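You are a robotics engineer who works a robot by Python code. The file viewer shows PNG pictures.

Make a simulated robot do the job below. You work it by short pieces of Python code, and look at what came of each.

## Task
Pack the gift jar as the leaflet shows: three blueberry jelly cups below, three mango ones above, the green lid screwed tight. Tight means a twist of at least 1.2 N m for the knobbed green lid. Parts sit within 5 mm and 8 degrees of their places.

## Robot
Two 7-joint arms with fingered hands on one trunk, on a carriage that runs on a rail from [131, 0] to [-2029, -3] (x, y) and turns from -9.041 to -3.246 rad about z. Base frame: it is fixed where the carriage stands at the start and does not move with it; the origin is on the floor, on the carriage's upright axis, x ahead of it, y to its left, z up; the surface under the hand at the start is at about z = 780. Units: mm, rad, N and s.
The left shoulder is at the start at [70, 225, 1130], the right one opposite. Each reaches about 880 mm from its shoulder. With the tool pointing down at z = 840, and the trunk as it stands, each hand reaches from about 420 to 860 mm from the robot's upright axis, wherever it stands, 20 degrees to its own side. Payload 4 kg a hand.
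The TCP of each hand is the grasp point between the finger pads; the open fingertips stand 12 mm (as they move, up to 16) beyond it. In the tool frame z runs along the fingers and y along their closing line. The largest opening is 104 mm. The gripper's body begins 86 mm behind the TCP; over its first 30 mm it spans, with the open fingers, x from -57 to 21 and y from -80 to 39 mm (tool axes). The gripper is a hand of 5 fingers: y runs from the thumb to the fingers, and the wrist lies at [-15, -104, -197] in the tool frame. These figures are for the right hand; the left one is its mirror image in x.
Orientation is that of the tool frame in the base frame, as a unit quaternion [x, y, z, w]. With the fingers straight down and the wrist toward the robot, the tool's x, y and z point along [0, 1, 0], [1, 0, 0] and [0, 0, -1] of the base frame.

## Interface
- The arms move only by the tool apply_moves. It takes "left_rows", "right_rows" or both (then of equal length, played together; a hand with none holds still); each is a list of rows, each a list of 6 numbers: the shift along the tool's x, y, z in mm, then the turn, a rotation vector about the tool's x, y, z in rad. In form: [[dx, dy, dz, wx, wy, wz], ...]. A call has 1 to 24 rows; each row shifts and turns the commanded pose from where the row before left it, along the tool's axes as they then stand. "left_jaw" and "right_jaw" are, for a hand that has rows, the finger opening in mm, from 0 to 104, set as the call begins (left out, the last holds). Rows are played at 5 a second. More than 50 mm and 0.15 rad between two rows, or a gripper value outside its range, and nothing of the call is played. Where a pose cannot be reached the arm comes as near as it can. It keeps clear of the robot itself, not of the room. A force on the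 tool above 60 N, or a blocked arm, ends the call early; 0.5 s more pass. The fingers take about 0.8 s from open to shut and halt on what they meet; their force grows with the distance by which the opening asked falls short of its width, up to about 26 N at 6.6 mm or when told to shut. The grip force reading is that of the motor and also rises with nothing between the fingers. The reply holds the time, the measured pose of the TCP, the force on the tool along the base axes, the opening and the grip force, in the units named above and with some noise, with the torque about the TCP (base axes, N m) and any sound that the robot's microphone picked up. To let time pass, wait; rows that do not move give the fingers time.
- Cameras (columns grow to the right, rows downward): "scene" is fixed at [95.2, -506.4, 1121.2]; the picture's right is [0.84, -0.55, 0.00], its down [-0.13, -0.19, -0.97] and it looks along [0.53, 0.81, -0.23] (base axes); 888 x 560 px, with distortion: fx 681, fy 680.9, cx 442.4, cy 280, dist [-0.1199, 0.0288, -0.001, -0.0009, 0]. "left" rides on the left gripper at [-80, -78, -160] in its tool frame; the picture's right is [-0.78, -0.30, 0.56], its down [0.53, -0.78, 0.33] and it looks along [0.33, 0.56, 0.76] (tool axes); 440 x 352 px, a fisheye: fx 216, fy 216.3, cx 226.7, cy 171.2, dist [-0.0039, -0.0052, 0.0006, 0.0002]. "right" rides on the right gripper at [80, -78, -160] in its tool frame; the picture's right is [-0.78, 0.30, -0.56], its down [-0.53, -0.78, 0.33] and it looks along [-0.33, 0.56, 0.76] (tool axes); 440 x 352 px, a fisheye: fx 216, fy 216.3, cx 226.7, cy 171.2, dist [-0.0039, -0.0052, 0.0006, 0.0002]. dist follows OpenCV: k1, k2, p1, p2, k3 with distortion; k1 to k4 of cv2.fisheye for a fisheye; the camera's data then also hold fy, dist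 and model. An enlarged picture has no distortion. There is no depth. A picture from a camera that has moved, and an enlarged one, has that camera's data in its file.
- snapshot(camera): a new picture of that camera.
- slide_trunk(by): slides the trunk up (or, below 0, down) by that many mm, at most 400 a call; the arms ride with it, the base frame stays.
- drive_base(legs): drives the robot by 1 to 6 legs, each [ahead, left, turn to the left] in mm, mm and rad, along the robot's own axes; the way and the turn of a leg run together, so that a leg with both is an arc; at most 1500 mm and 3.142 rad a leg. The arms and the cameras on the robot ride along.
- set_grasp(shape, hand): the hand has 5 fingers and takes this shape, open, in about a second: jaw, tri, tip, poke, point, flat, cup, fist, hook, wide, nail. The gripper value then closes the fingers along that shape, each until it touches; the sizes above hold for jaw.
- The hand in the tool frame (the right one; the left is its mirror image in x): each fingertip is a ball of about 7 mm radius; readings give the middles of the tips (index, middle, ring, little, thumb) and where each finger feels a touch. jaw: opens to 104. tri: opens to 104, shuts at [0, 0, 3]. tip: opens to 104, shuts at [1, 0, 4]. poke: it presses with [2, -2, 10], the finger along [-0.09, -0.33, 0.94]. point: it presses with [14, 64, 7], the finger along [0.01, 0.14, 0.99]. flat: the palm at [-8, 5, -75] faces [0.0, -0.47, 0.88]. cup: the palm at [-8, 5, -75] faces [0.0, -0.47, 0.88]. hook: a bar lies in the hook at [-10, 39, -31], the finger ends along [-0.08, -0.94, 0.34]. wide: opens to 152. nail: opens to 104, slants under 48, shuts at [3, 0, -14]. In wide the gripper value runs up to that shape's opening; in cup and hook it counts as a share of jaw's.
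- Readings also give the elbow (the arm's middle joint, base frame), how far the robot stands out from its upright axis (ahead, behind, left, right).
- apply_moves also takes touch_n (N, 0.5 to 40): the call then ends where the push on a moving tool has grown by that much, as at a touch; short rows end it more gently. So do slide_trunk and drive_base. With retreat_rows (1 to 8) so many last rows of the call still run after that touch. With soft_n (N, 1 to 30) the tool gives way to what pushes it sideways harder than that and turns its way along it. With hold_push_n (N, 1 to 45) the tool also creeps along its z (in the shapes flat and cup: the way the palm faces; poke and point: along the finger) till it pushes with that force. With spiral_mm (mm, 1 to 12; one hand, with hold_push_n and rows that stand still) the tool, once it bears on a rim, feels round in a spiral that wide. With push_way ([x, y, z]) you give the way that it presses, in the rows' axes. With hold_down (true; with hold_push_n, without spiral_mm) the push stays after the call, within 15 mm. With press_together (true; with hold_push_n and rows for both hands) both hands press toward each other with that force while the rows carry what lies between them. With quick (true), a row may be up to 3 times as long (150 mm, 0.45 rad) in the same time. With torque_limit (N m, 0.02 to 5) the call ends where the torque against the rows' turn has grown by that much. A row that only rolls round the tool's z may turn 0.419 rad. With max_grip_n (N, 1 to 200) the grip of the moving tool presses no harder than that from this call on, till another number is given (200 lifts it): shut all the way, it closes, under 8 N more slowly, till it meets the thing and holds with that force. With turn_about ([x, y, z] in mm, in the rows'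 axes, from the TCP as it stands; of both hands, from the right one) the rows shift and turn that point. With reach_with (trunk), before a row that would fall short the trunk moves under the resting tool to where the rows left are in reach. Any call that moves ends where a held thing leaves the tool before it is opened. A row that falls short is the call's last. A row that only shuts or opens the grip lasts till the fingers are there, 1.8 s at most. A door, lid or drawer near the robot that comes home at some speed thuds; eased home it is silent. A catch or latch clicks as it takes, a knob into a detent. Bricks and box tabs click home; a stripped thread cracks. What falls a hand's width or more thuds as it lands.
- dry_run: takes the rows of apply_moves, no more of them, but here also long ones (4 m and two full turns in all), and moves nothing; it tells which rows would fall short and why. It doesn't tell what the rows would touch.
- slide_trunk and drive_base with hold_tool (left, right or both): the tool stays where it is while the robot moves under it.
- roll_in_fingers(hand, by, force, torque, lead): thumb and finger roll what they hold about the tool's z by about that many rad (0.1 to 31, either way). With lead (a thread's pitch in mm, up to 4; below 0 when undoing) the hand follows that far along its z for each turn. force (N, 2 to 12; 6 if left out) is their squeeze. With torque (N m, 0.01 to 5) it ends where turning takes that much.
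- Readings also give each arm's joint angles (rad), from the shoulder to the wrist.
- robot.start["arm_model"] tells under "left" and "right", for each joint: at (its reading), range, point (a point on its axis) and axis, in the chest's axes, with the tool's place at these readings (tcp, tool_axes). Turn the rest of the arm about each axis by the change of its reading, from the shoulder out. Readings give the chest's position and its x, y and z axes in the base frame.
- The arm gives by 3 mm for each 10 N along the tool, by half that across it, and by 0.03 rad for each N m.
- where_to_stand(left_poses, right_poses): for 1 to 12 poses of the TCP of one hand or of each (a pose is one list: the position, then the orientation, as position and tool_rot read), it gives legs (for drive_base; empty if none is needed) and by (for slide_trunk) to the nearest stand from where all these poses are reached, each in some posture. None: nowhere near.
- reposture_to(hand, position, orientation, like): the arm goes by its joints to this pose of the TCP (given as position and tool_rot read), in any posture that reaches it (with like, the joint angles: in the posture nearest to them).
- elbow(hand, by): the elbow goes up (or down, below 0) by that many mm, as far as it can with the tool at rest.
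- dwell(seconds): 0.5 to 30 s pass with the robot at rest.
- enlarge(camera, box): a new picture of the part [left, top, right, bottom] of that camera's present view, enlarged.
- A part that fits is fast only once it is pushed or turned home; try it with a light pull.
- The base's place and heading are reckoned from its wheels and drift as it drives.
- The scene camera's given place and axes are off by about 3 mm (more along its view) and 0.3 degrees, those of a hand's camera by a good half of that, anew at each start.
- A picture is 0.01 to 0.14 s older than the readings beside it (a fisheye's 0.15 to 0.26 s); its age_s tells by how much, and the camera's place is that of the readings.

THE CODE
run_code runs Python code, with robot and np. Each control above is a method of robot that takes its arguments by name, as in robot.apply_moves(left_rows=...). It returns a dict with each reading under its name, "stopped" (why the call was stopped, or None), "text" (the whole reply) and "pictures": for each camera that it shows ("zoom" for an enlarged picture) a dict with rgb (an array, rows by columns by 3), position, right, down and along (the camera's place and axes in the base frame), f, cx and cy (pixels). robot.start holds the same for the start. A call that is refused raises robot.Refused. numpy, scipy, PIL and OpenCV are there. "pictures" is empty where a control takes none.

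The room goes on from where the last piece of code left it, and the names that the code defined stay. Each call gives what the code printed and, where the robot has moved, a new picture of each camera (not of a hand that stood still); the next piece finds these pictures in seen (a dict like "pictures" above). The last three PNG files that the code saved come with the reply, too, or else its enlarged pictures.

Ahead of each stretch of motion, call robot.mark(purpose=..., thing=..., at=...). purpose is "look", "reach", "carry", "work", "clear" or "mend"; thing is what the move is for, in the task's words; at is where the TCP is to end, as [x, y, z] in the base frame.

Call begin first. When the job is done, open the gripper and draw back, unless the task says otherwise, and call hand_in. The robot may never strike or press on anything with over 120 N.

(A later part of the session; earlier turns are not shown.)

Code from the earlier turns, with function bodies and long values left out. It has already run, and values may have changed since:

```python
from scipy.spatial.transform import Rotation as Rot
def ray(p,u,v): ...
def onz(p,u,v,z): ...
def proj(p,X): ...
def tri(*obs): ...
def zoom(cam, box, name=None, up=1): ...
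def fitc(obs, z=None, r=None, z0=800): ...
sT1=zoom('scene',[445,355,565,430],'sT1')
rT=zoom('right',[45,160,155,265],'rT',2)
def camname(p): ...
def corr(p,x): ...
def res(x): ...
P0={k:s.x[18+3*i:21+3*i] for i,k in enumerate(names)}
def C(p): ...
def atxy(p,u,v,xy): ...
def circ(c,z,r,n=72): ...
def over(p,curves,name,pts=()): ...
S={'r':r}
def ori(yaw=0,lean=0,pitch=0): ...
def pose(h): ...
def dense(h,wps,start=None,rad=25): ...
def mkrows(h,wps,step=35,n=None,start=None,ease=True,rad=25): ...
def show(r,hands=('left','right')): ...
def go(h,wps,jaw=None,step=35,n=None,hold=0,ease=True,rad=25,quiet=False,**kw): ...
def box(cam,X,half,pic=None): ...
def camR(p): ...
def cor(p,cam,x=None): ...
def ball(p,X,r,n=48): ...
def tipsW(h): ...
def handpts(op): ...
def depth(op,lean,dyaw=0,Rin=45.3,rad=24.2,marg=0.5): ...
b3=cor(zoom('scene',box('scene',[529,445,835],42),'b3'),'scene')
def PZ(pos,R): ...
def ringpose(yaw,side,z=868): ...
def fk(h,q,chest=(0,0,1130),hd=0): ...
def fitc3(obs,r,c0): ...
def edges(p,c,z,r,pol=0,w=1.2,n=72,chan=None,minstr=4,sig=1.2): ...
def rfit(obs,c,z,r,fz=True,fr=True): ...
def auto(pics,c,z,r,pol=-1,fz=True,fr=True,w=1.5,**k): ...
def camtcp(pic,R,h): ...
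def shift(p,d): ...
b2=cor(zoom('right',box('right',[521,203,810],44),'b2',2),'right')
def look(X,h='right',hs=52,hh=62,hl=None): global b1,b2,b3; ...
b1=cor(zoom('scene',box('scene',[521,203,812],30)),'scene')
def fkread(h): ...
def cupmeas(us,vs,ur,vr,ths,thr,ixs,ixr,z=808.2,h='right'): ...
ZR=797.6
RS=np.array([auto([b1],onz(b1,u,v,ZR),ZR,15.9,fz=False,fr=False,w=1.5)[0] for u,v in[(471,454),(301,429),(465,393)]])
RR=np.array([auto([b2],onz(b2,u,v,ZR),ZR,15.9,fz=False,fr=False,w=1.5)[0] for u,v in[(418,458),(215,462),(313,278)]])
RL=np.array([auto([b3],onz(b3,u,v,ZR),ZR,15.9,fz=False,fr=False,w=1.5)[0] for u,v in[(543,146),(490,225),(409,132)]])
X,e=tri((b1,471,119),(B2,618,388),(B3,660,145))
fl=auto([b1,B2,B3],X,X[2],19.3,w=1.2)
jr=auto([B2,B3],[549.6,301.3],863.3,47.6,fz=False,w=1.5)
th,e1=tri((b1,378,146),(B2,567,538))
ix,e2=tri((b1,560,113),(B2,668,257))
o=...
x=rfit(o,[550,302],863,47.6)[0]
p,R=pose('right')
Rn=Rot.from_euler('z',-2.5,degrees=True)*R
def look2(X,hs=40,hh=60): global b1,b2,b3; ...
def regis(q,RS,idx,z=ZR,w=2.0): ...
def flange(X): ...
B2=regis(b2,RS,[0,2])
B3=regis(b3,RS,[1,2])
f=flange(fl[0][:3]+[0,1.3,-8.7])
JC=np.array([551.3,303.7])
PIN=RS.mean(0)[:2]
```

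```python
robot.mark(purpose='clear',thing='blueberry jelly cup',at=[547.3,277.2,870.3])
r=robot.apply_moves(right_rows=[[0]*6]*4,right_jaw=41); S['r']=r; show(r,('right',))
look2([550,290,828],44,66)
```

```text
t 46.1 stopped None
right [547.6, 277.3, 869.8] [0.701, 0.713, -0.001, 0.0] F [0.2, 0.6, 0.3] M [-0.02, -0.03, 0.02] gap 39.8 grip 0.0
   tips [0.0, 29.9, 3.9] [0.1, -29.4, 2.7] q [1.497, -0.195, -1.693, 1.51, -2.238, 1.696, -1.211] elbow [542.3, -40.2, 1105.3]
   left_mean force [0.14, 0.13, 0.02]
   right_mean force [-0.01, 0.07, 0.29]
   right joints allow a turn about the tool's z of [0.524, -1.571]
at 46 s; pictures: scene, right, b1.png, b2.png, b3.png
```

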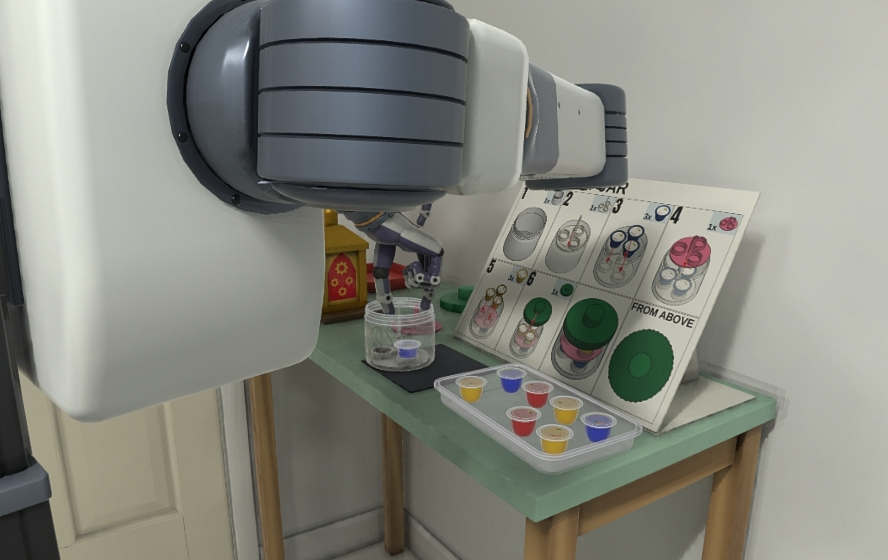

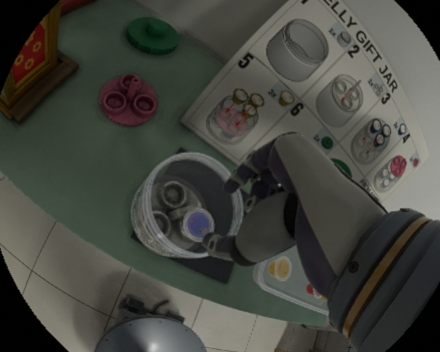

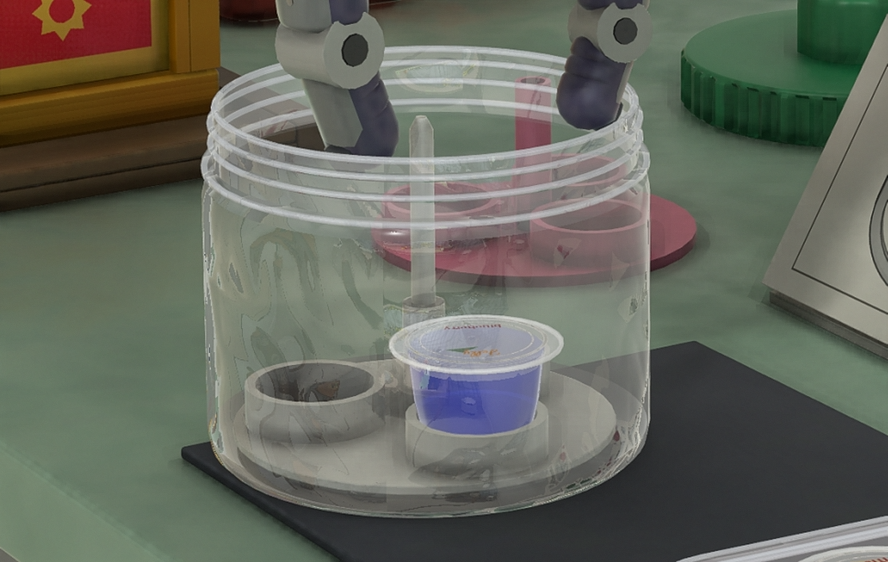

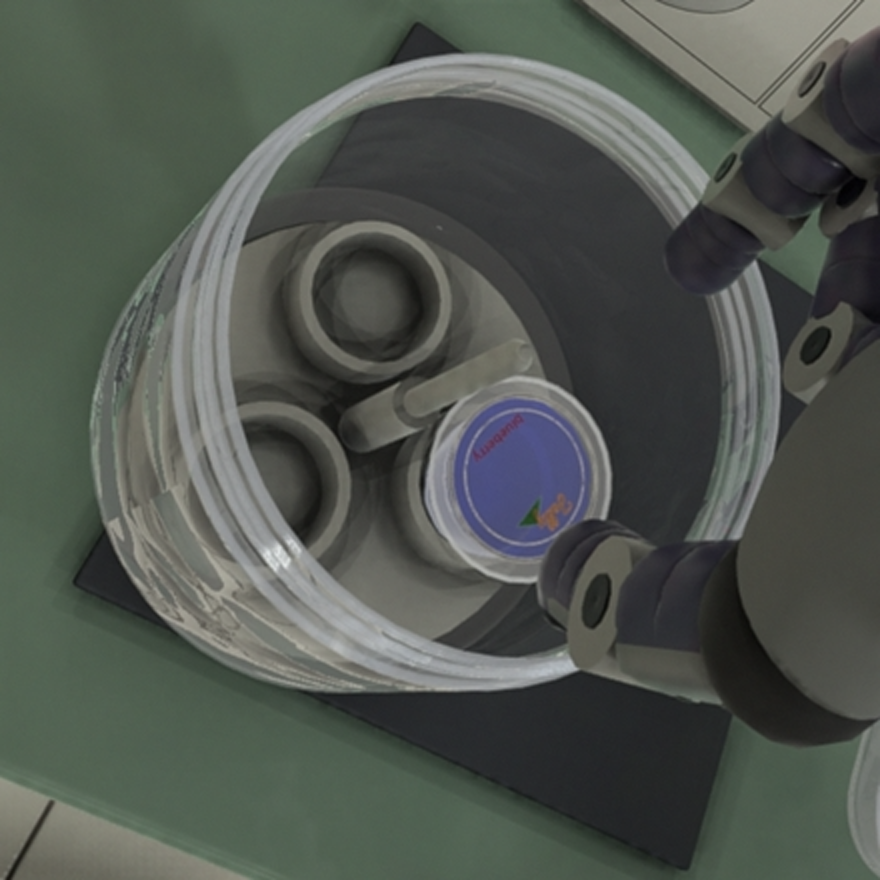

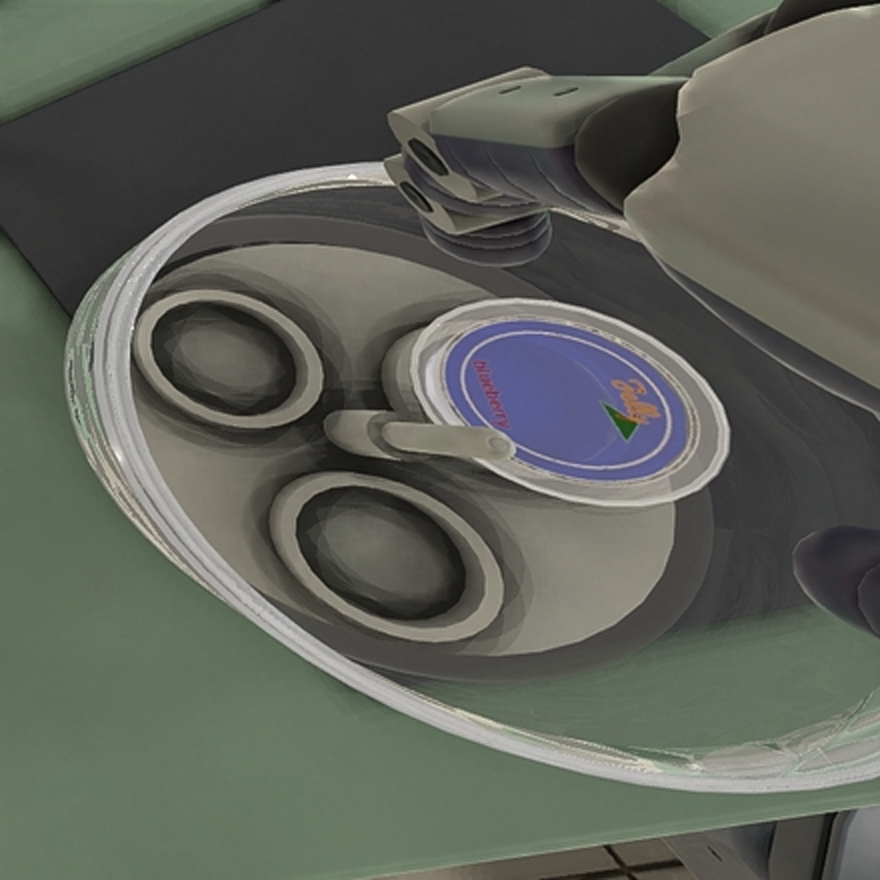

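```python
def ringset(q,uv,z=ZR): return np.array([auto([q],onz(q,u,v,z),z,15.9,fz=False,fr=False,w=1.5)[0] for u,v in uv])
r2s=ringset(b1,[(315,386)]); RR=ringset(b2,[(272,490),(376,298)]); RL=ringset(b3,[(392,556),(229,359)])
print(r2s,RR,RL)
print('m3 R',onz(b2,418,22,781.3)-P0['m3'],'m1 R',onz(b2,73,583,781.3)-P0['m1'],'m2',onz(b2,690,869,781.3)-P0['m2'])
d=r2s[0,:2]-RR[0,:2]; B2=shift(b2,d); B3=shift(b3,RR[:,:2].mean(0)+d-RL[:,:2].mean(0))
print('pin',tri((b1,422,116),(B2,523,353),(B3,500,448)))
X,e=tri((b1,476,345),(B2,518,479),(B3,571,401)); f1=flange(X)
print('rings',RR[:,:2]+d)
o=[(B2,[(480,54),(570,72),(660,130),(740,240),(780,400),(380,70),(300,118)]),(b1,[(211,110),(639,110),(425,46),(310,58),(540,58)]),(B3,[(740,792),(600,768),(370,162)])]
print('jar',rfit(o,[550,302],863,47.6))
# tray
for u,v in[(400,105),(74,378),(690,680),(878,385),(215,225),(560,185),(380,545),(800,555)]: print((u,v),onz(C(rT),u,v,806))
print('tray rim z',tri((C(sT1),490,63),(C(rT),400,105)))
```

```text
[[527.97 313.14 797.6   15.9 ]] [[526.68 311.78 797.6   15.9 ]
 [569.44 310.37 797.6   15.9 ]] [[527.06 311.94 797.6   15.9 ]
 [570.05 310.74 797.6   15.9 ]]
m3 R [-0.76 -0.18  0.08] m1 R [-0.57  0.91 -0.62] m2 [-0.35  0.77  0.21]
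pin (array([548.63, 300.15, 859.52]), [0.56, 0.23, 0.36])
flange (array([547.62, 274.05, 814.14,  19.35]), 0.13, 203) (array([547.56, 274.16, 814.21]), array([-0.19, -0.57]), 0.25)
rings [[527.97 313.14]
 [570.74 311.74]]
jar (array([550.61, 300.7 , 861.58,  47.48]), 0.13, 17)
(400, 105) [644.04 146.37 806.  ]
(74, 378) [517.46 155.61 806.  ]
(690, 680) [499.24 -65.76 806.  ]
(878, 385) [631.94 -75.63 806.  ]
(215, 225) [576.07 160.03 806.  ]
(560, 185) [645.48  83.1  806.  ]
(380, 545) [504.56  52.32 806.  ]
(800, 555) [554.08 -80.81 806.  ]
tray rim z (array([640.06, 149.54, 805.71]), [5.09, 5.09])
at 46 s; pictures: none, as the robot has not moved
```

```python
p,R=pose('right')
wp=[(p+[0,0,32],R),([595,150,885],ori(45)),([606.5,118,832],ori(50))]
rows=mkrows('right',wp,step=30,rad=20)
print(len(rows),robot.dry_run(right_rows=rows)['text'])
robot.mark(purpose='reach',thing='blueberry jelly cup',at=[606.5,118,812])
r=go('right',wp,step=30,rad=20,hold=2)
look([608,118,818],hs=42,hh=62)
```

```text
10 every row is in reach
right fingertips at the last pose, as now bent (base frame): [[626.0, 141.0, 828.0], [611.0, 110.0, 882.0], [622.0, 97.0, 890.0], [630.0, 88.0, 896.0], [588.0, 96.0, 829.0]]
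t 48.8 stopped None
right [607.0, 117.8, 833.8] [0.344, 0.939, -0.001, 0.0] F [-0.2, -0.3, -0.6] M [0.01, 0.03, 0.02] gap 41.7 grip 0.0
   tips [-0.1, 27.7, 4.9] [-0.4, -29.3, 2.1] q [1.499, 0.534, -1.796, 1.981, -2.307, 0.977, -2.066] elbow [574.4, -281.6, 1101.3]
   left_mean force [-0.15, 0.08, 0.22]
   right_mean force [0.09, 0.06, -0.11]
   right joints allow a turn about the tool's z of [5.585, -0.524]
at 49 s; pictures: scene, right, b1.png, b2.png
```

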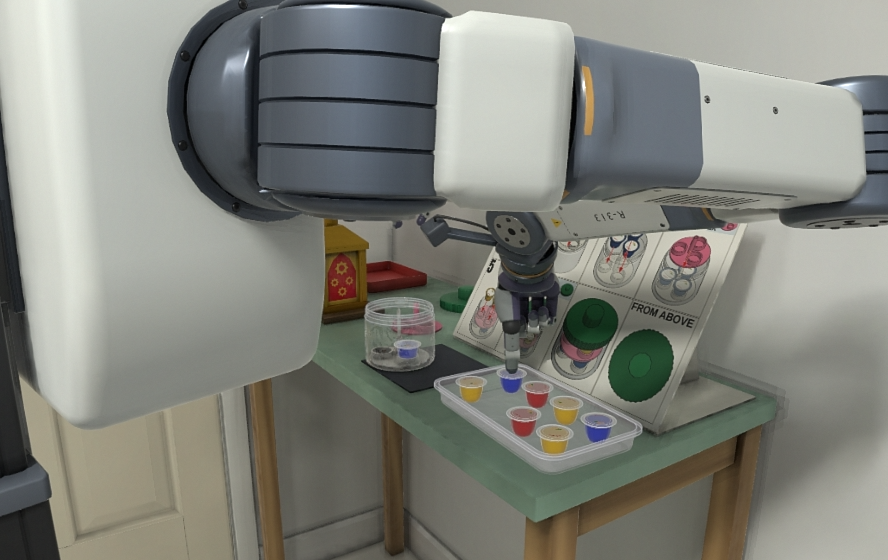

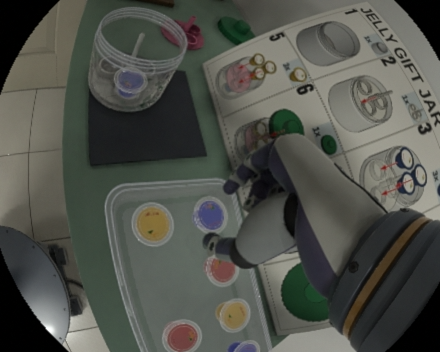

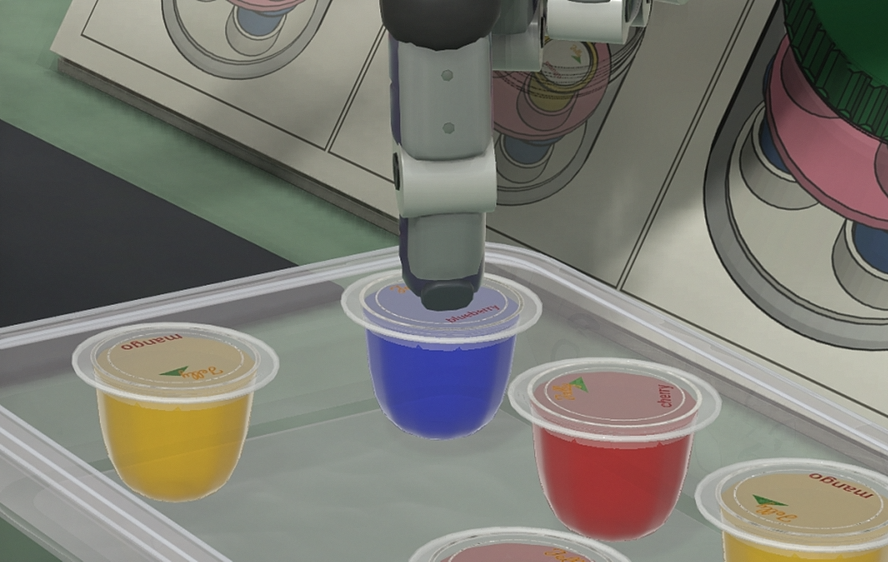

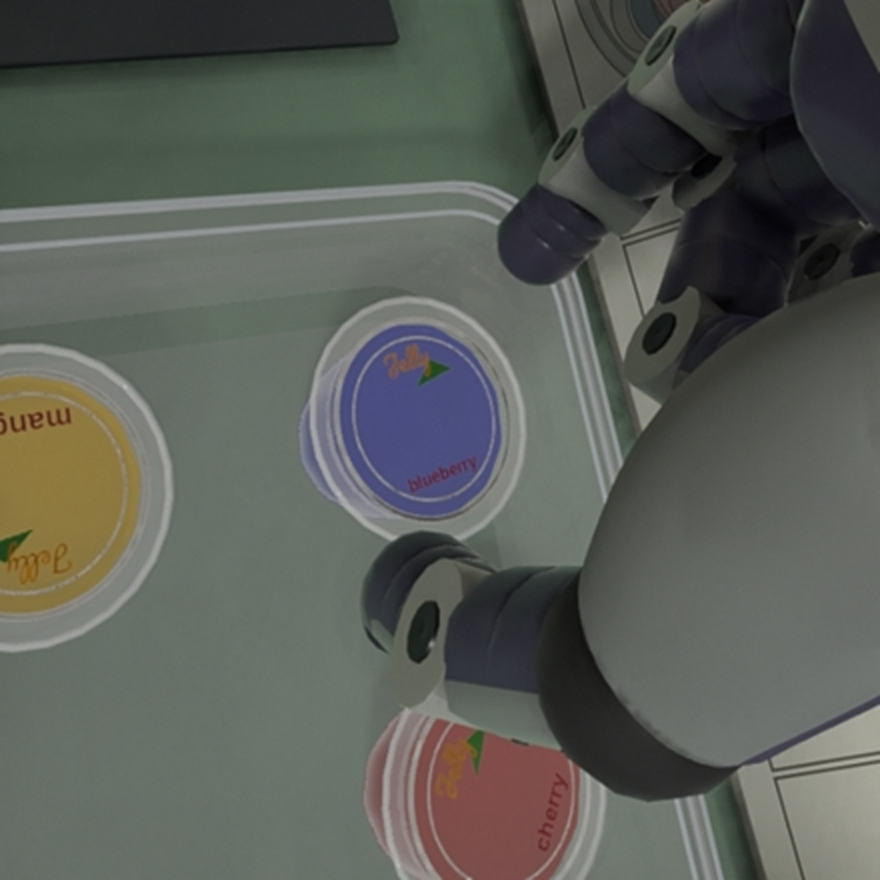

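```python
ZT=809.0
for z in(808.6,809,809.4): print(z,auto([b1],[607.7,117.9],z,19.4,fz=False,w=2)[0],auto([b2],onz(b2,418,420,z),z,19.2,fz=False,w=2)[0],auto([b1],[547.7,121.6],z,19.4,fz=False,w=2)[0],auto([b2],onz(b2,25,497,z),z,19.2,fz=False,w=3)[0])
cs=auto([b1],[607.7,117.9],ZT,19.4,fz=False,w=2)[0]; cr=auto([b2],onz(b2,418,420,ZT),ZT,19.2,fz=False,w=2)[0]
B2=shift(b2,cs[:2]-cr[:2]); print('m4',onz(B2,398,42,781.4),P0['m4'])
th,e=tri((b1,443.5,264),(B2,418,588)); ix=onz(B2,540,242,th[2]+1.2); print(th,e,ix,np.linalg.norm(ix-th))
p,R=pose('right'); mid=(th+ix)/2; print('mid-tcp',R.inv().apply(mid-p),'cup-mid',R.inv().apply(cs[:3]-mid))
for z in(802,804,806,808): print(z,onz(B2,200,198,z),onz(b1,200,283,z),'|',onz(B2,625,440,z),onz(b1,700,320,z))
for u,v in[(100,240),(440,212),(490,224),(555,290),(600,470)]:
    X=onz(B2,u,v,804); d=X[:2]-cs[:2]; print(X,np.linalg.norm(d),np.degrees(np.arctan2(d[1],d[0])))
```

```text
808.6 [608.79 119.32 808.6   19.41] [607.65 119.54 808.6   19.11] [549.24 123.45 808.6   19.41] [548.01 123.35 808.6   19.1 ]
809 [608.12 118.53 809.    19.38] [607.41 119.52 809.    19.07] [548.65 122.65 809.    19.38] [547.9  123.33 809.    19.05]
809.4 [607.47 117.7  809.4   19.37] [607.16 119.51 809.4   19.03] [548.08 121.84 809.4   19.35] [547.78 123.3  809.4   19.01]
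m4 [641.62 190.56 781.4 ] [641.95 190.45 781.56]
[589.8   96.46 827.62] [0.47, 0.47] [624.13 138.76 828.82] 54.489312086902075
mid-tcp [-0.09 -0.16  5.58] cup-mid [-0.28  1.49 19.21]
802 [584.1  159.36 802.  ] [586.86 167.37 802.  ] | [651.25 106.15 802.  ] [656.33  98.68 802.  ]
804 [583.16 158.85 804.  ] [583.77 163.14 804.  ] | [649.6 106.2 804. ] [652.81  94.88 804.  ]
806 [582.23 158.34 806.  ] [580.68 158.92 806.  ] | [647.96 106.26 806.  ] [649.28  91.09 806.  ]
808 [581.29 157.83 808.  ] [577.59 154.69 808.  ] | [646.31 106.31 808.  ] [645.76  87.29 808.  ]
[566.72 154.61 804.  ] 54.91787052315139 138.9355502311382
[624.9  151.03 804.  ] 36.57739089375084 62.7011579822921
[634.31 147.59 804.  ] 39.12372306885551 47.97768545332037
[644.   134.13 804.  ] 39.12151532141935 23.49445405015371
[642.48 102.71 804.  ] 37.82917196387669 -24.72510297479104
at 49 s; pictures: none, as the robot has not moved
```

```python
def down(d,jaw,n=4,h='right'):
    w=np.array([.25,.35,.28,.12]) if n==4 else np.ones(n)/n
    lat=np.array([.5,.5]+[0]*(n-2))
    rows=[[d[0]*lat[i],d[1]*lat[i],d[2]*w[i],0,0,0] for i in range(n)]+[[0]*6]*2
    r=robot.apply_moves(**{h+'_rows':[[float(x) for x in q] for q in rows],h+'_jaw':jaw}); S['r']=r; show(r,(h,)); return r
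r=down([-0.3,1.6,21.2],45)
look([608,118,812],hs=30,hh=44)
```

```text
t 50.1 stopped None
right [608.8, 119.1, 810.3] [0.344, 0.939, -0.001, 0.0] F [-0.4, 0.2, 0.1] M [-0.01, -0.02, -0.02] gap 42.6 grip 0.1
   tips [0.3, 28.5, 3.9] [-0.3, -31.0, 2.3] q [1.457, 0.524, -1.812, 1.953, -2.356, 0.953, -2.058] elbow [573.3, -280.7, 1086.6]
   left_mean force [-0.23, 0.16, -0.24]
   right_mean force [0.0, -0.26, 0.34]
   right joints allow a turn about the tool's z of [5.585, -0.524]
at 50 s; pictures: scene, right, b1.png, b2.png
```

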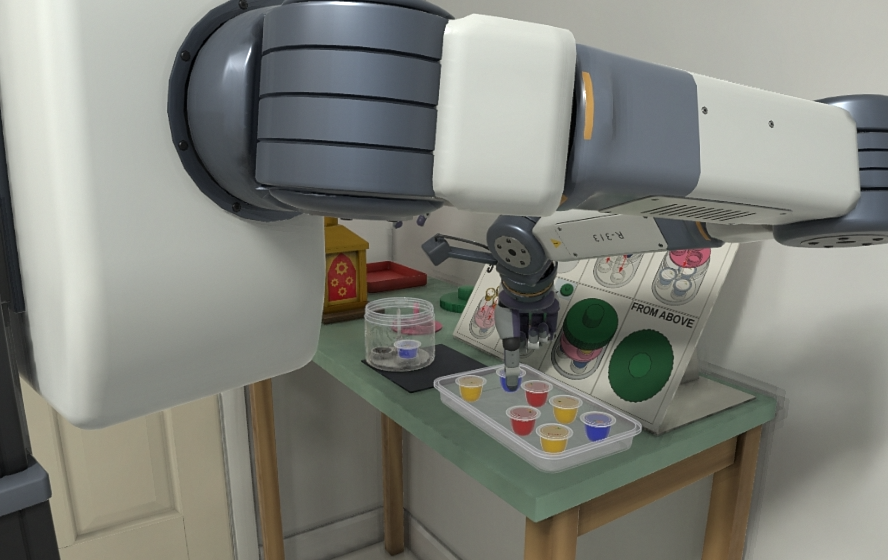

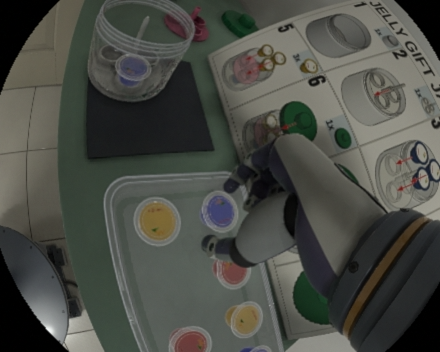

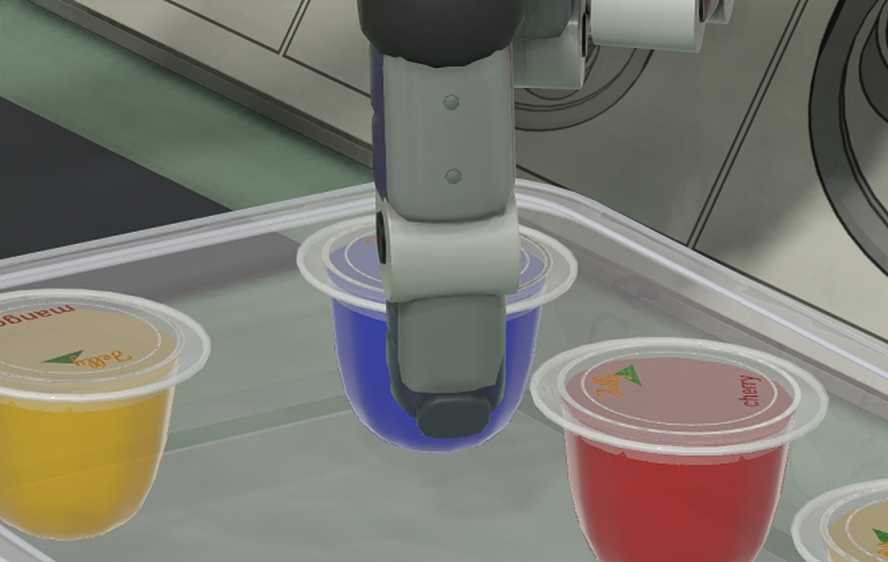

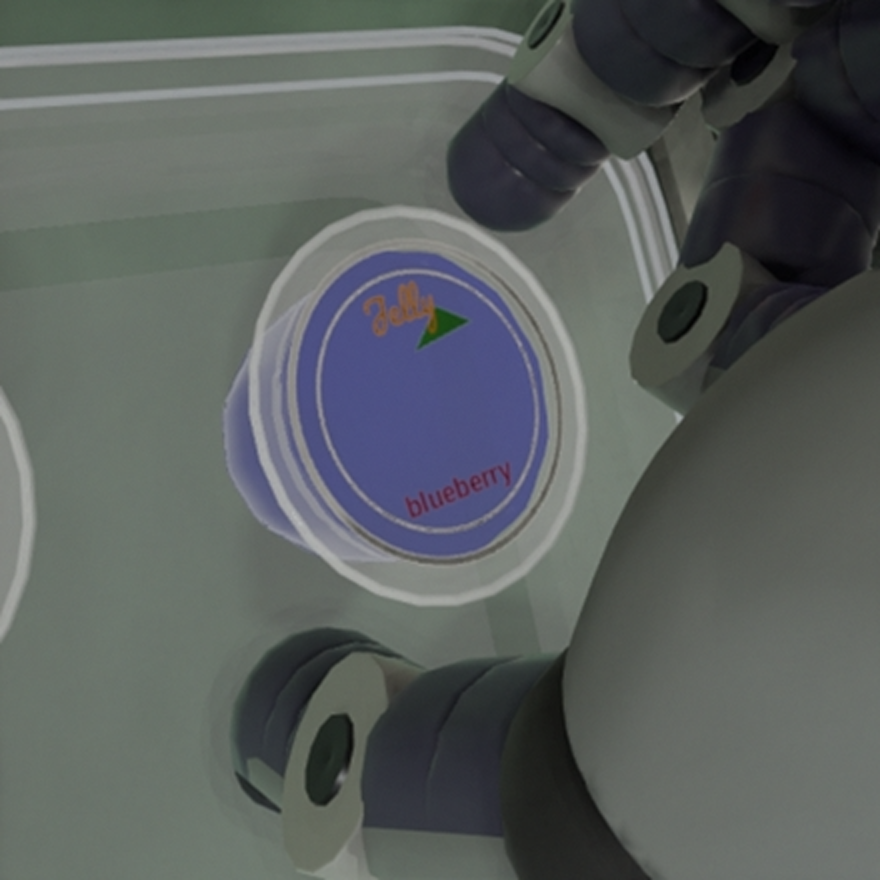

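```python
def cupmeas2(c0,ur,vr,ths,thr,ixr,z=809.0):
    cs=auto([b1],c0,z,19.4,fz=False,w=3)[0]; cr=auto([b2],onz(b2,ur,vr,z),z,19.1,fz=False,w=2)[0]
    B2=shift(b2,cs[:2]-cr[:2]); print(cs,cr)
    th,e1=tri((b1,*ths),(B2,*thr)); ix=onz(B2,*ixr,th[2]+1.2); mid=(th+ix)/2
    p,R=pose('right');print(th,ix,e1,np.linalg.norm(ix-th),'mid-tcp',R.inv().apply(mid-p),'cup-mid (tool)',R.inv().apply(cs[:3]-mid))
    return cs,mid
cs,mid=cupmeas2([608,119],418,406,(446,372),(315,710),(508,170))
print('R1',auto([b1],[604.6,65],809,19.4,fz=False,w=3)[0],P0['R1'])
print(fkread('right'))
```

```text
[608.87 120.56 809.    19.34] [607.22 122.39 809.    19.1 ]
[591.23  96.69 805.07] [628.59 141.5  806.27] [0.14, 0.14] 58.35365456384606 mid-tcp [-0.85  0.72  4.62] cup-mid (tool) [ 1.74  0.44 -3.33]
R1 [605.75  67.14 809.    19.39] [604.2   64.19 809.38]
[608.22 118.37 811.19]
at 50 s; pictures: none, as the robot has not moved
```

```python
def adj(d,h='right'):
    r=robot.apply_moves(**{h+'_rows':[[float(d[0]),float(d[1]),float(d[2]),0,0,0],[0]*6,[0]*6]}); S['r']=r; show(r,(h,)); return r
adj([1.6,0.2,-1.5])
look([608,119,812],hs=30,hh=44)
```

```text
t 50.8 stopped None
right [606.3, 119.6, 811.4] [0.344, 0.939, -0.001, 0.0] F [-0.7, -0.2, -0.4] M [0.0, 0.01, 0.04] gap 42.9 grip 0.1
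   tips [0.2, 30.1, 4.4] [-0.3, -31.0, 2.3] q [1.459, 0.52, -1.81, 1.957, -2.358, 0.958, -2.054] elbow [574.7, -278.5, 1088.2]
   left_mean force [-0.1, -0.11, 0.6]
   right_mean force [-0.09, -0.43, 0.33]
   right joints allow a turn about the tool's z of [5.585, -0.524]
at 51 s; pictures: scene, b1.png, b2.png
```

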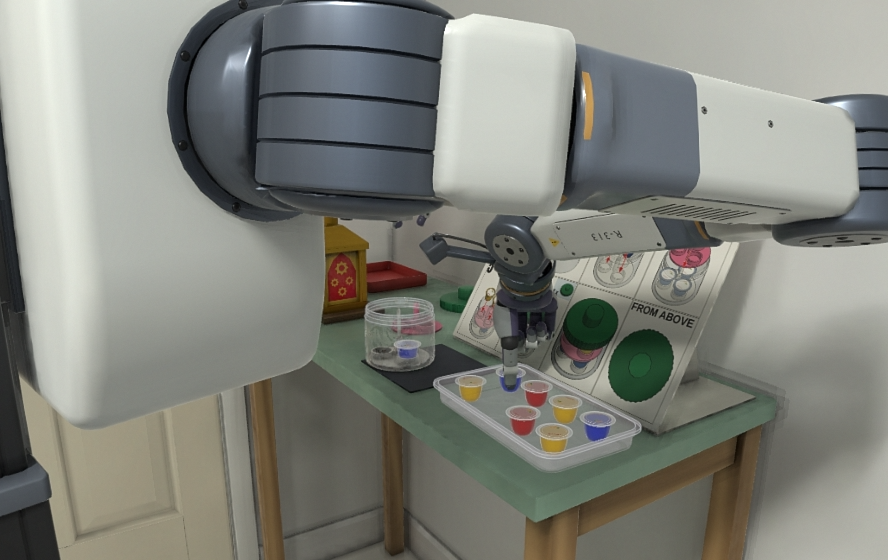

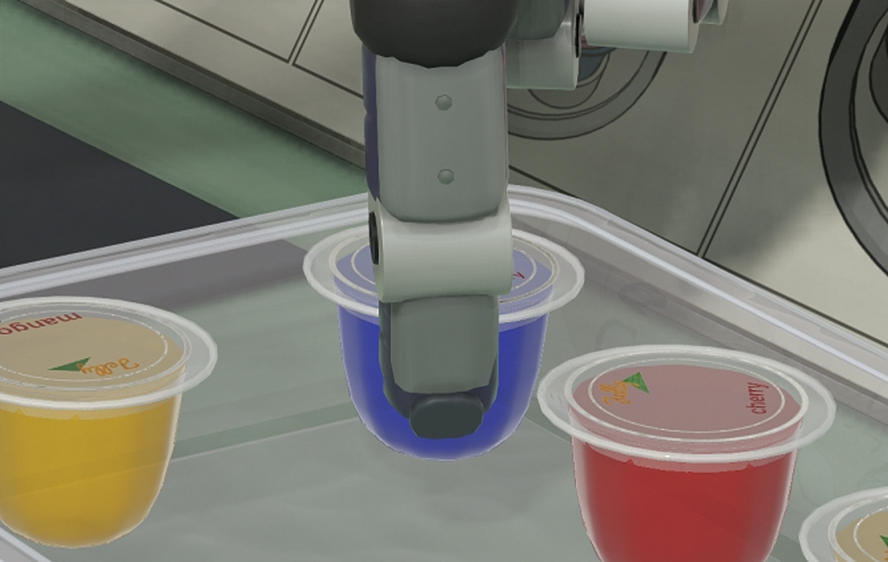

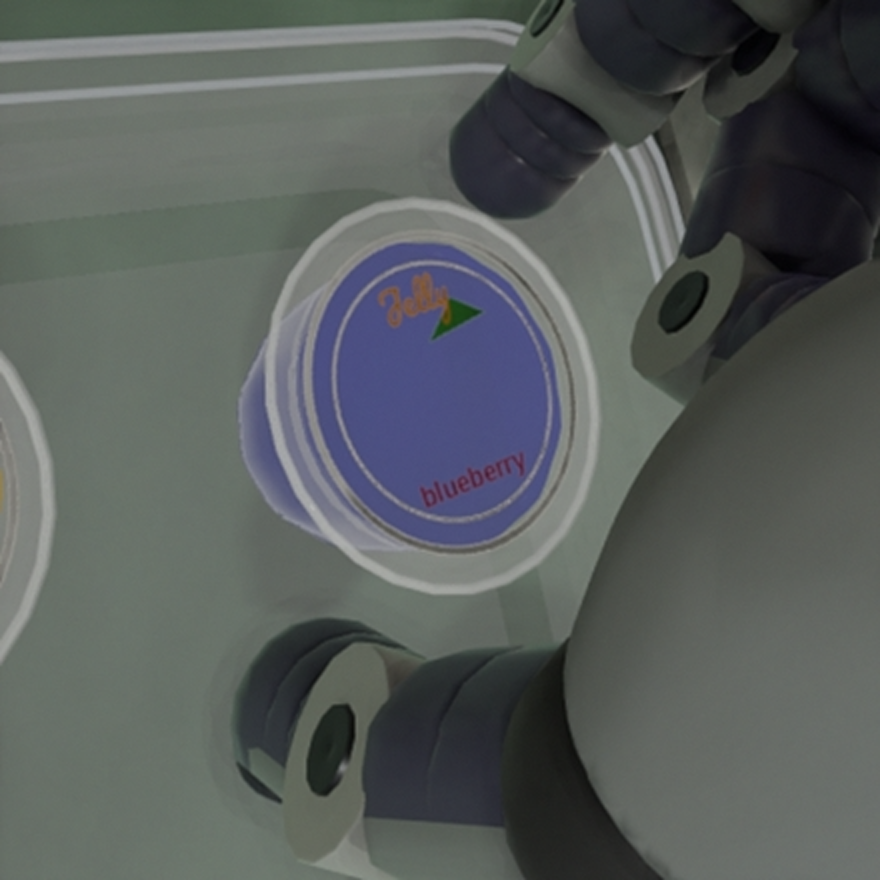

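```python
cs,mid=cupmeas2([608.9,120.5],433,396,(439,372),(317,700),(511,157))
print(fkread('right'))
p,R=pose('right'); d=R.inv().apply(cs[:3]-mid)-[0,-0.3,-1.7]
print(d)
if np.abs(d).max()<1.1:
    r=robot.apply_moves(right_rows=[[0]*6]*3,right_jaw=0,max_grip_n=1.5); S['r']=r; show(r,('right',))
    look([608,119,812],hs=30,hh=44)
```

```text
[608.93 121.22 809.    19.33] [609.07 123.05 809.    19.22]
[588.98  97.54 806.54] [626.51 142.76 807.74] [0.23, 0.23] 58.777511688532634 mid-tcp [-0.74  1.36  4.26] cup-mid (tool) [-0.22  1.58 -1.86]
[606.62 120.13 813.23]
[-0.22  1.88 -0.16]
at 51 s; pictures: none, as the robot has not moved
```

```python
r=robot.apply_moves(right_rows=[[0]*6]*3,right_jaw=0,max_grip_n=1.5); S['r']=r; show(r,('right',))
look([608,119,812],hs=30,hh=44)
```

```text
t 52.2 stopped None
right [606.3, 119.5, 811.2] [0.344, 0.939, -0.001, 0.0] F [-0.3, -0.3, 0.7] M [0.01, 0.0, 0.0] gap 31.6 grip 1.3
   tips [0.2, 22.4, 3.6] [0.3, -23.8, 2.9] q [1.459, 0.52, -1.81, 1.957, -2.358, 0.958, -2.054] elbow [570.6, -277.4, 1089.3]
   left_mean force [0.03, -0.13, -0.1]
   right_mean force [-0.25, 0.11, -0.24]
   right_touch [[0.0, 17.5, -0.2], None, None, None, [-0.4, -16.7, 2.1]]
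   right joints allow a turn about the tool's z of [5.585, -0.524]
at 52 s; pictures: scene, right, b1.png, b2.png
```

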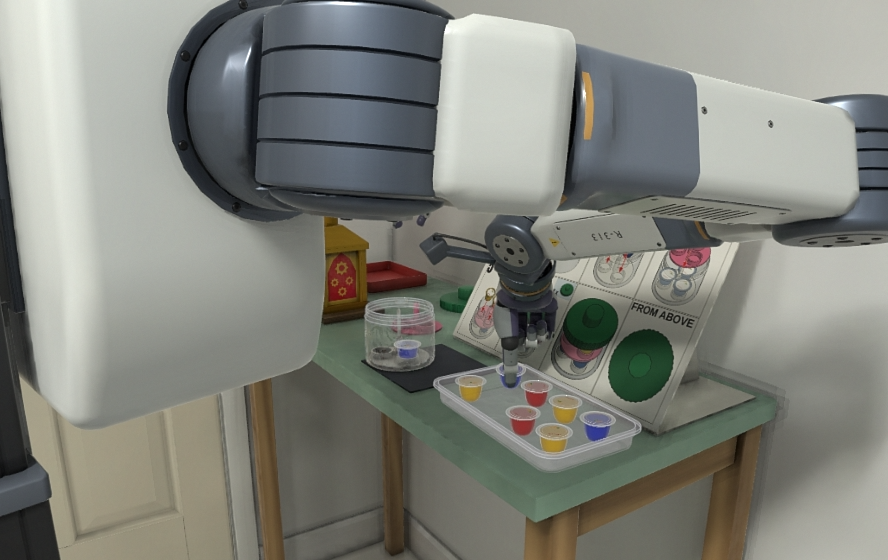

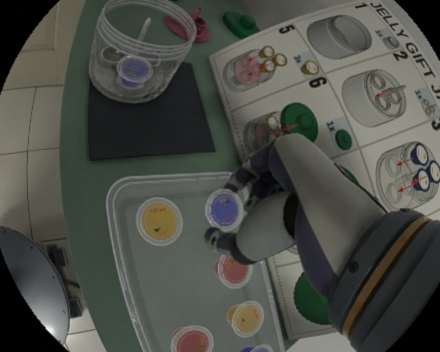

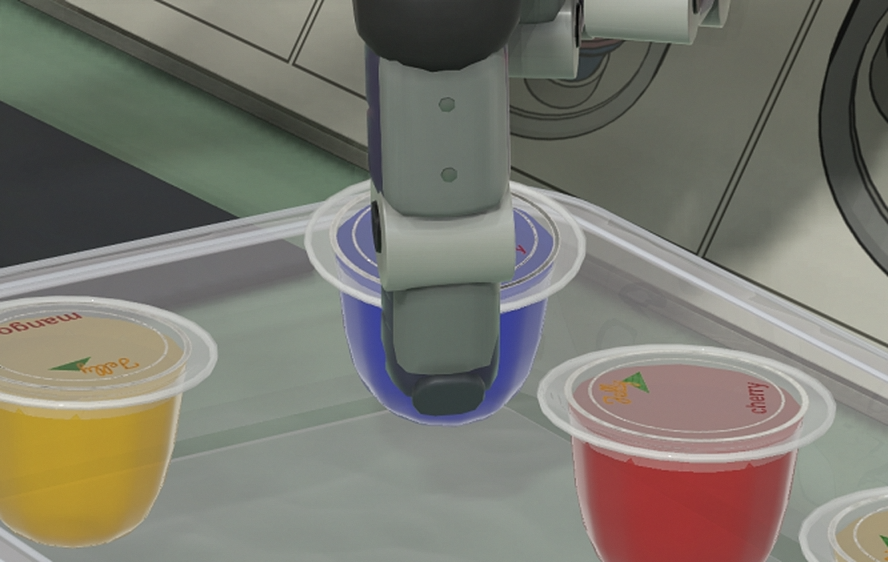

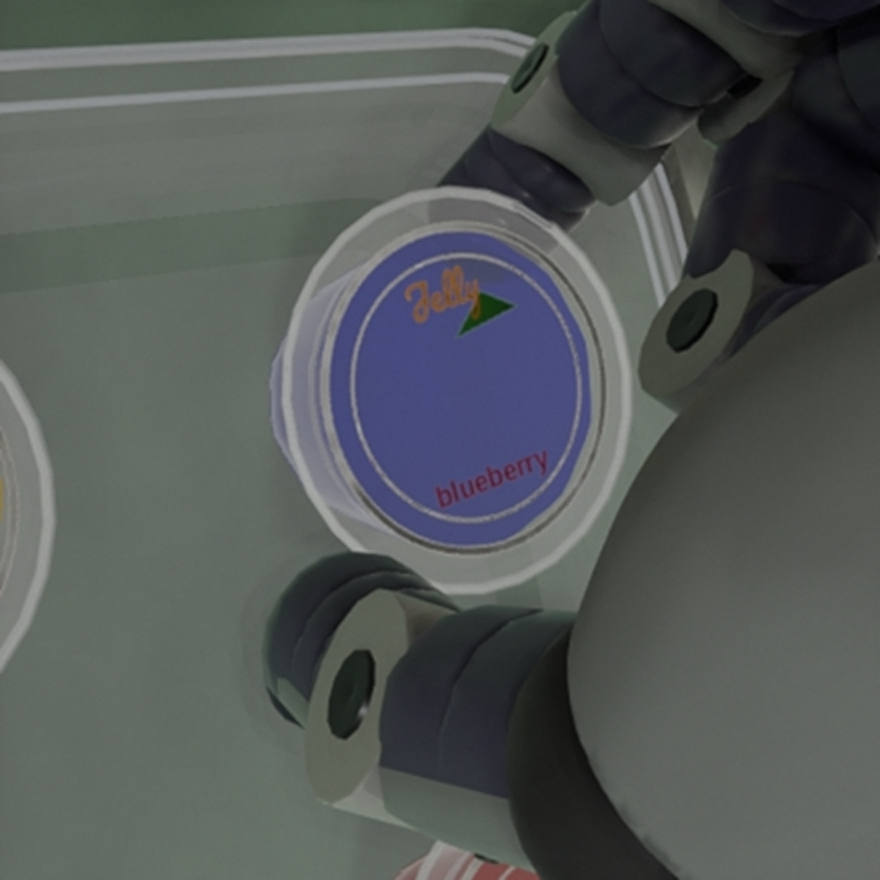

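```python
robot.mark(purpose='mend',thing='blueberry jelly cup',at=[606.5,119.5,812])
r=robot.apply_moves(right_rows=[[0,-0.5,1.5,0,0,0],[0]*6,[0,0,-1.0,-0.035,0,0],[0,0.3,-1.0,-0.035,0,0],[0]*6,[0]*6],right_jaw=45); S['r']=r; show(r,('right',))
look([608,119,812],hs=30,hh=44)
```

```text
t 53.5 stopped None
right [605.8, 120.6, 813.4] [0.343, 0.939, 0.032, 0.013] F [0.1, 1.0, -0.1] M [-0.03, -0.04, -0.02] gap 45.2 grip 0.0
   tips [0.0, 29.2, 3.6] [0.3, -30.6, 2.9] q [1.426, 0.55, -1.803, 1.998, -2.475, 0.948, -1.998] elbow [572.4, -285.6, 1076.4]
   left_mean force [-0.39, -0.11, -0.21]
   right_mean force [0.41, -0.35, 0.19]
   right joints allow a turn about the tool's z of [5.585, -0.524]
at 54 s; pictures: scene, right, b1.png, b2.png
```

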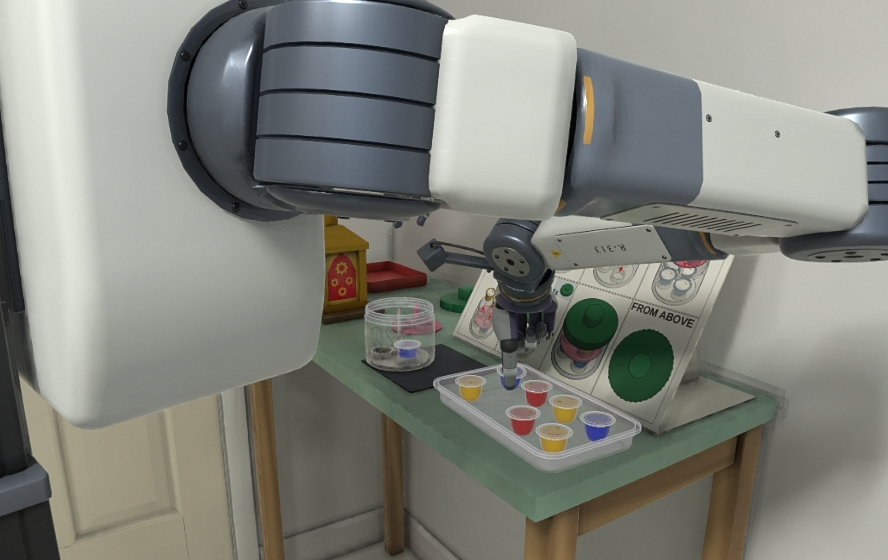

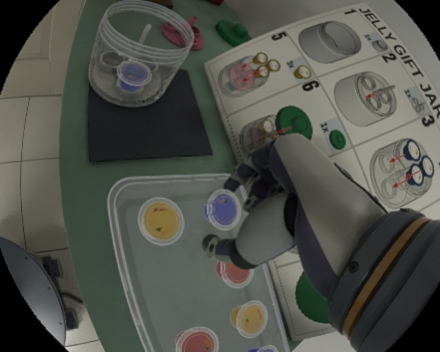

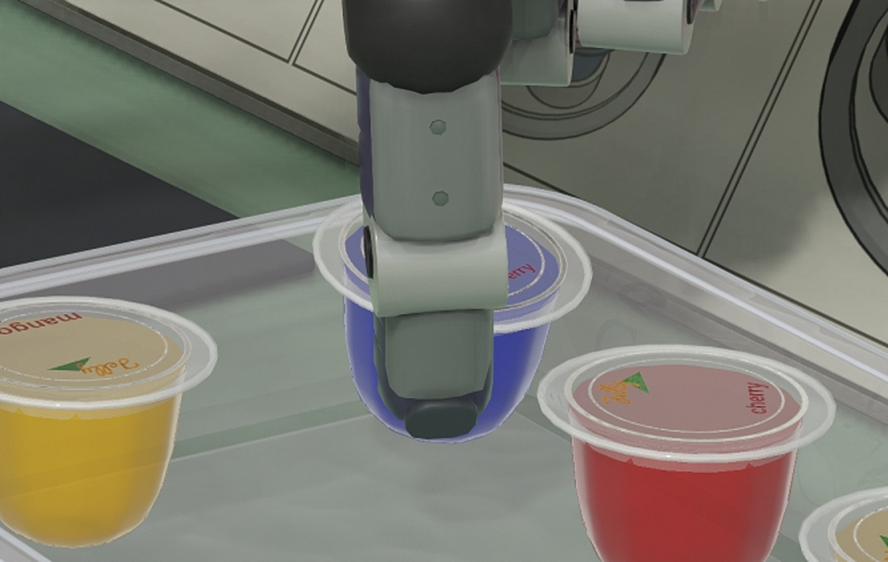

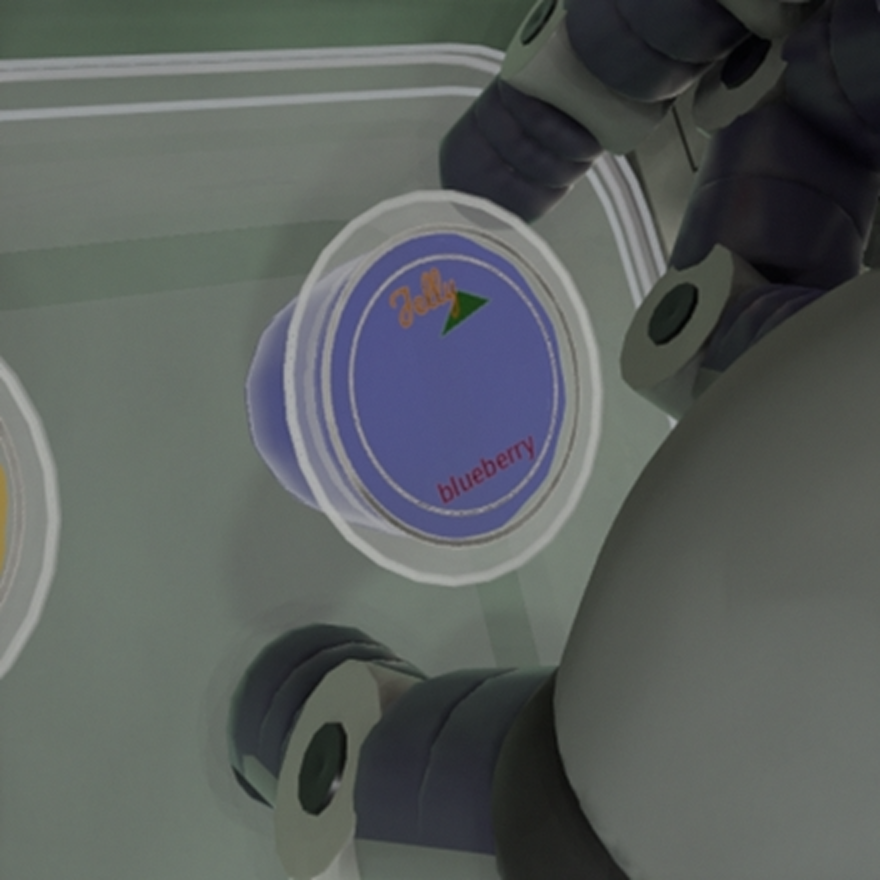

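```python
r=robot.dwell(seconds=0.7); S['r']=r; show(r,('right',))
look([608,119,812],hs=30,hh=44)
```

```text
t 54.2 stopped None
right [606.0, 120.3, 813.1] [0.344, 0.938, 0.031, 0.013] F [0.6, 0.0, 0.4] M [-0.04, -0.01, -0.03] gap 45.2 grip 0.1
   tips [0.0, 29.2, 3.6] [0.3, -30.6, 2.9] q [1.426, 0.55, -1.803, 1.998, -2.473, 0.948, -1.998] elbow [572.4, -285.6, 1076.4]
   left_mean force [0.12, -0.11, 0.16]
   right_mean force [0.28, 0.23, -0.1]
at 54 s; pictures: scene, b1.png, b2.png
```

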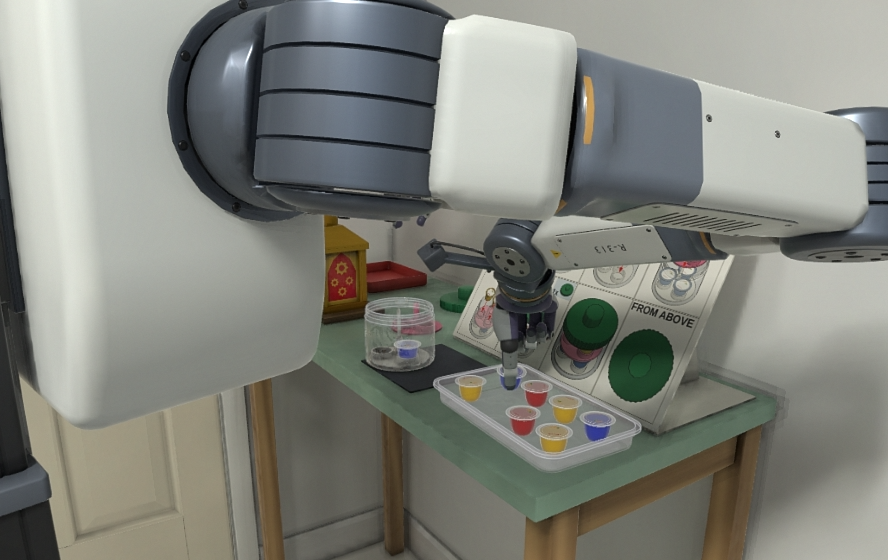

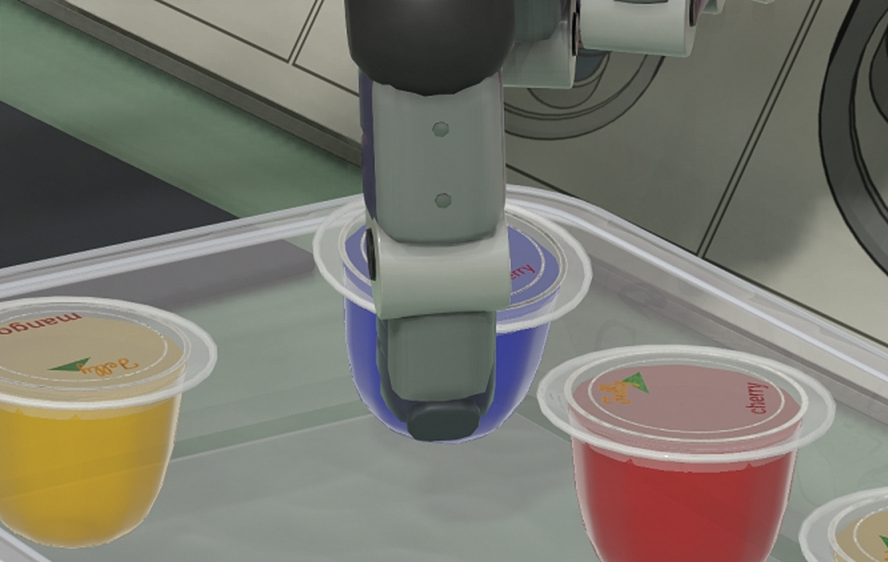

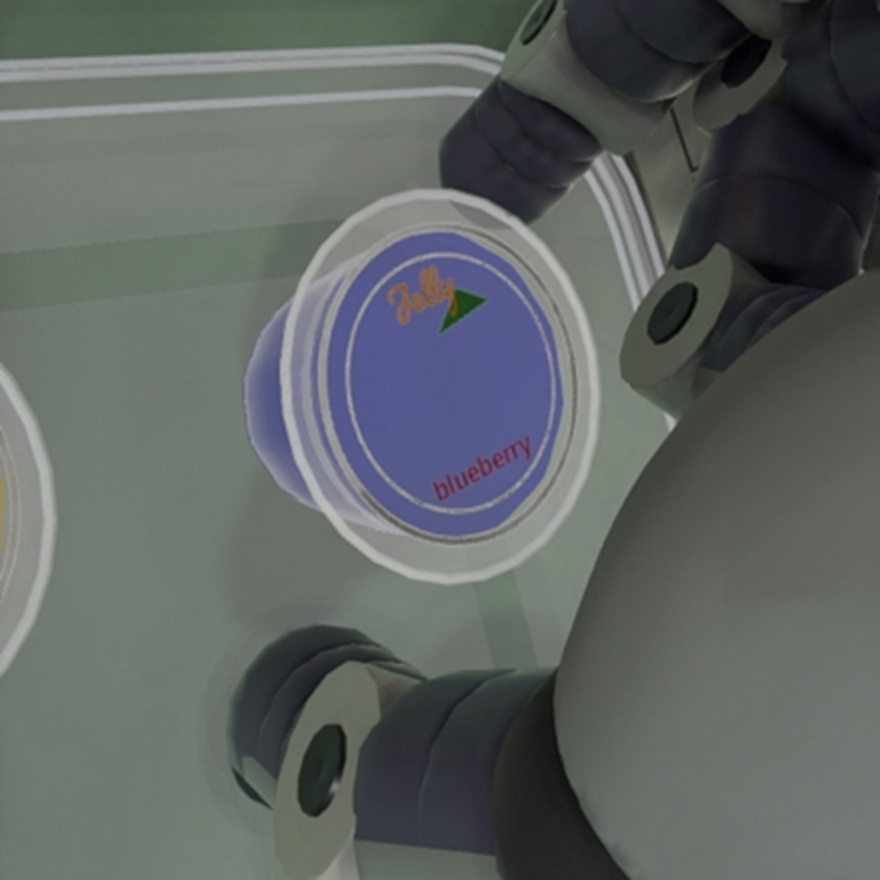

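```python
r=robot.apply_moves(right_rows=[[0]*6]*2,right_jaw=0,max_grip_n=1.5); S['r']=r; show(r,('right',))
p,R=pose('right')
r=go('right',[(p+[-8.5,-7,0.5],R)],n=3,hold=1)
look([600,113,812],hs=30,hh=44)
```

```text
t 55.6 stopped None
right [606.0, 120.4, 813.2] [0.344, 0.938, 0.031, 0.013] F [0.1, 0.1, 0.1] M [0.0, 0.01, -0.01] gap 19.2 grip 0.0
   tips [0.8, 14.5, 4.5] [-0.3, -18.9, 3.2] q [1.428, 0.55, -1.803, 1.998, -2.473, 0.948, -1.998] elbow [572.4, -285.6, 1076.4]
   left_mean force [0.05, -0.15, -0.09]
   right_mean force [0.22, -0.03, -0.04]
   right joints allow a turn about the tool's z of [5.585, -0.524]
t 56.9 stopped None
right [597.9, 113.8, 812.9] [0.344, 0.938, 0.031, 0.013] F [-0.3, 0.3, 0.8] M [0.0, -0.01, 0.02] gap 7.7 grip 1.9
   tips [1.4, 6.8, 3.5] [0.1, -14.4, 2.9] q [1.422, 0.569, -1.805, 2.035, -2.491, 0.963, -1.984] elbow [570.8, -294.5, 1077.7]
   right_touch [[-2.1, 3.9, 8.7], None, None, None, [-2.2, -7.8, 6.1]]
   right joints allow a turn about the tool's z of [5.585, -0.524]
at 57 s; pictures: scene, right, b1.png, b2.png
```

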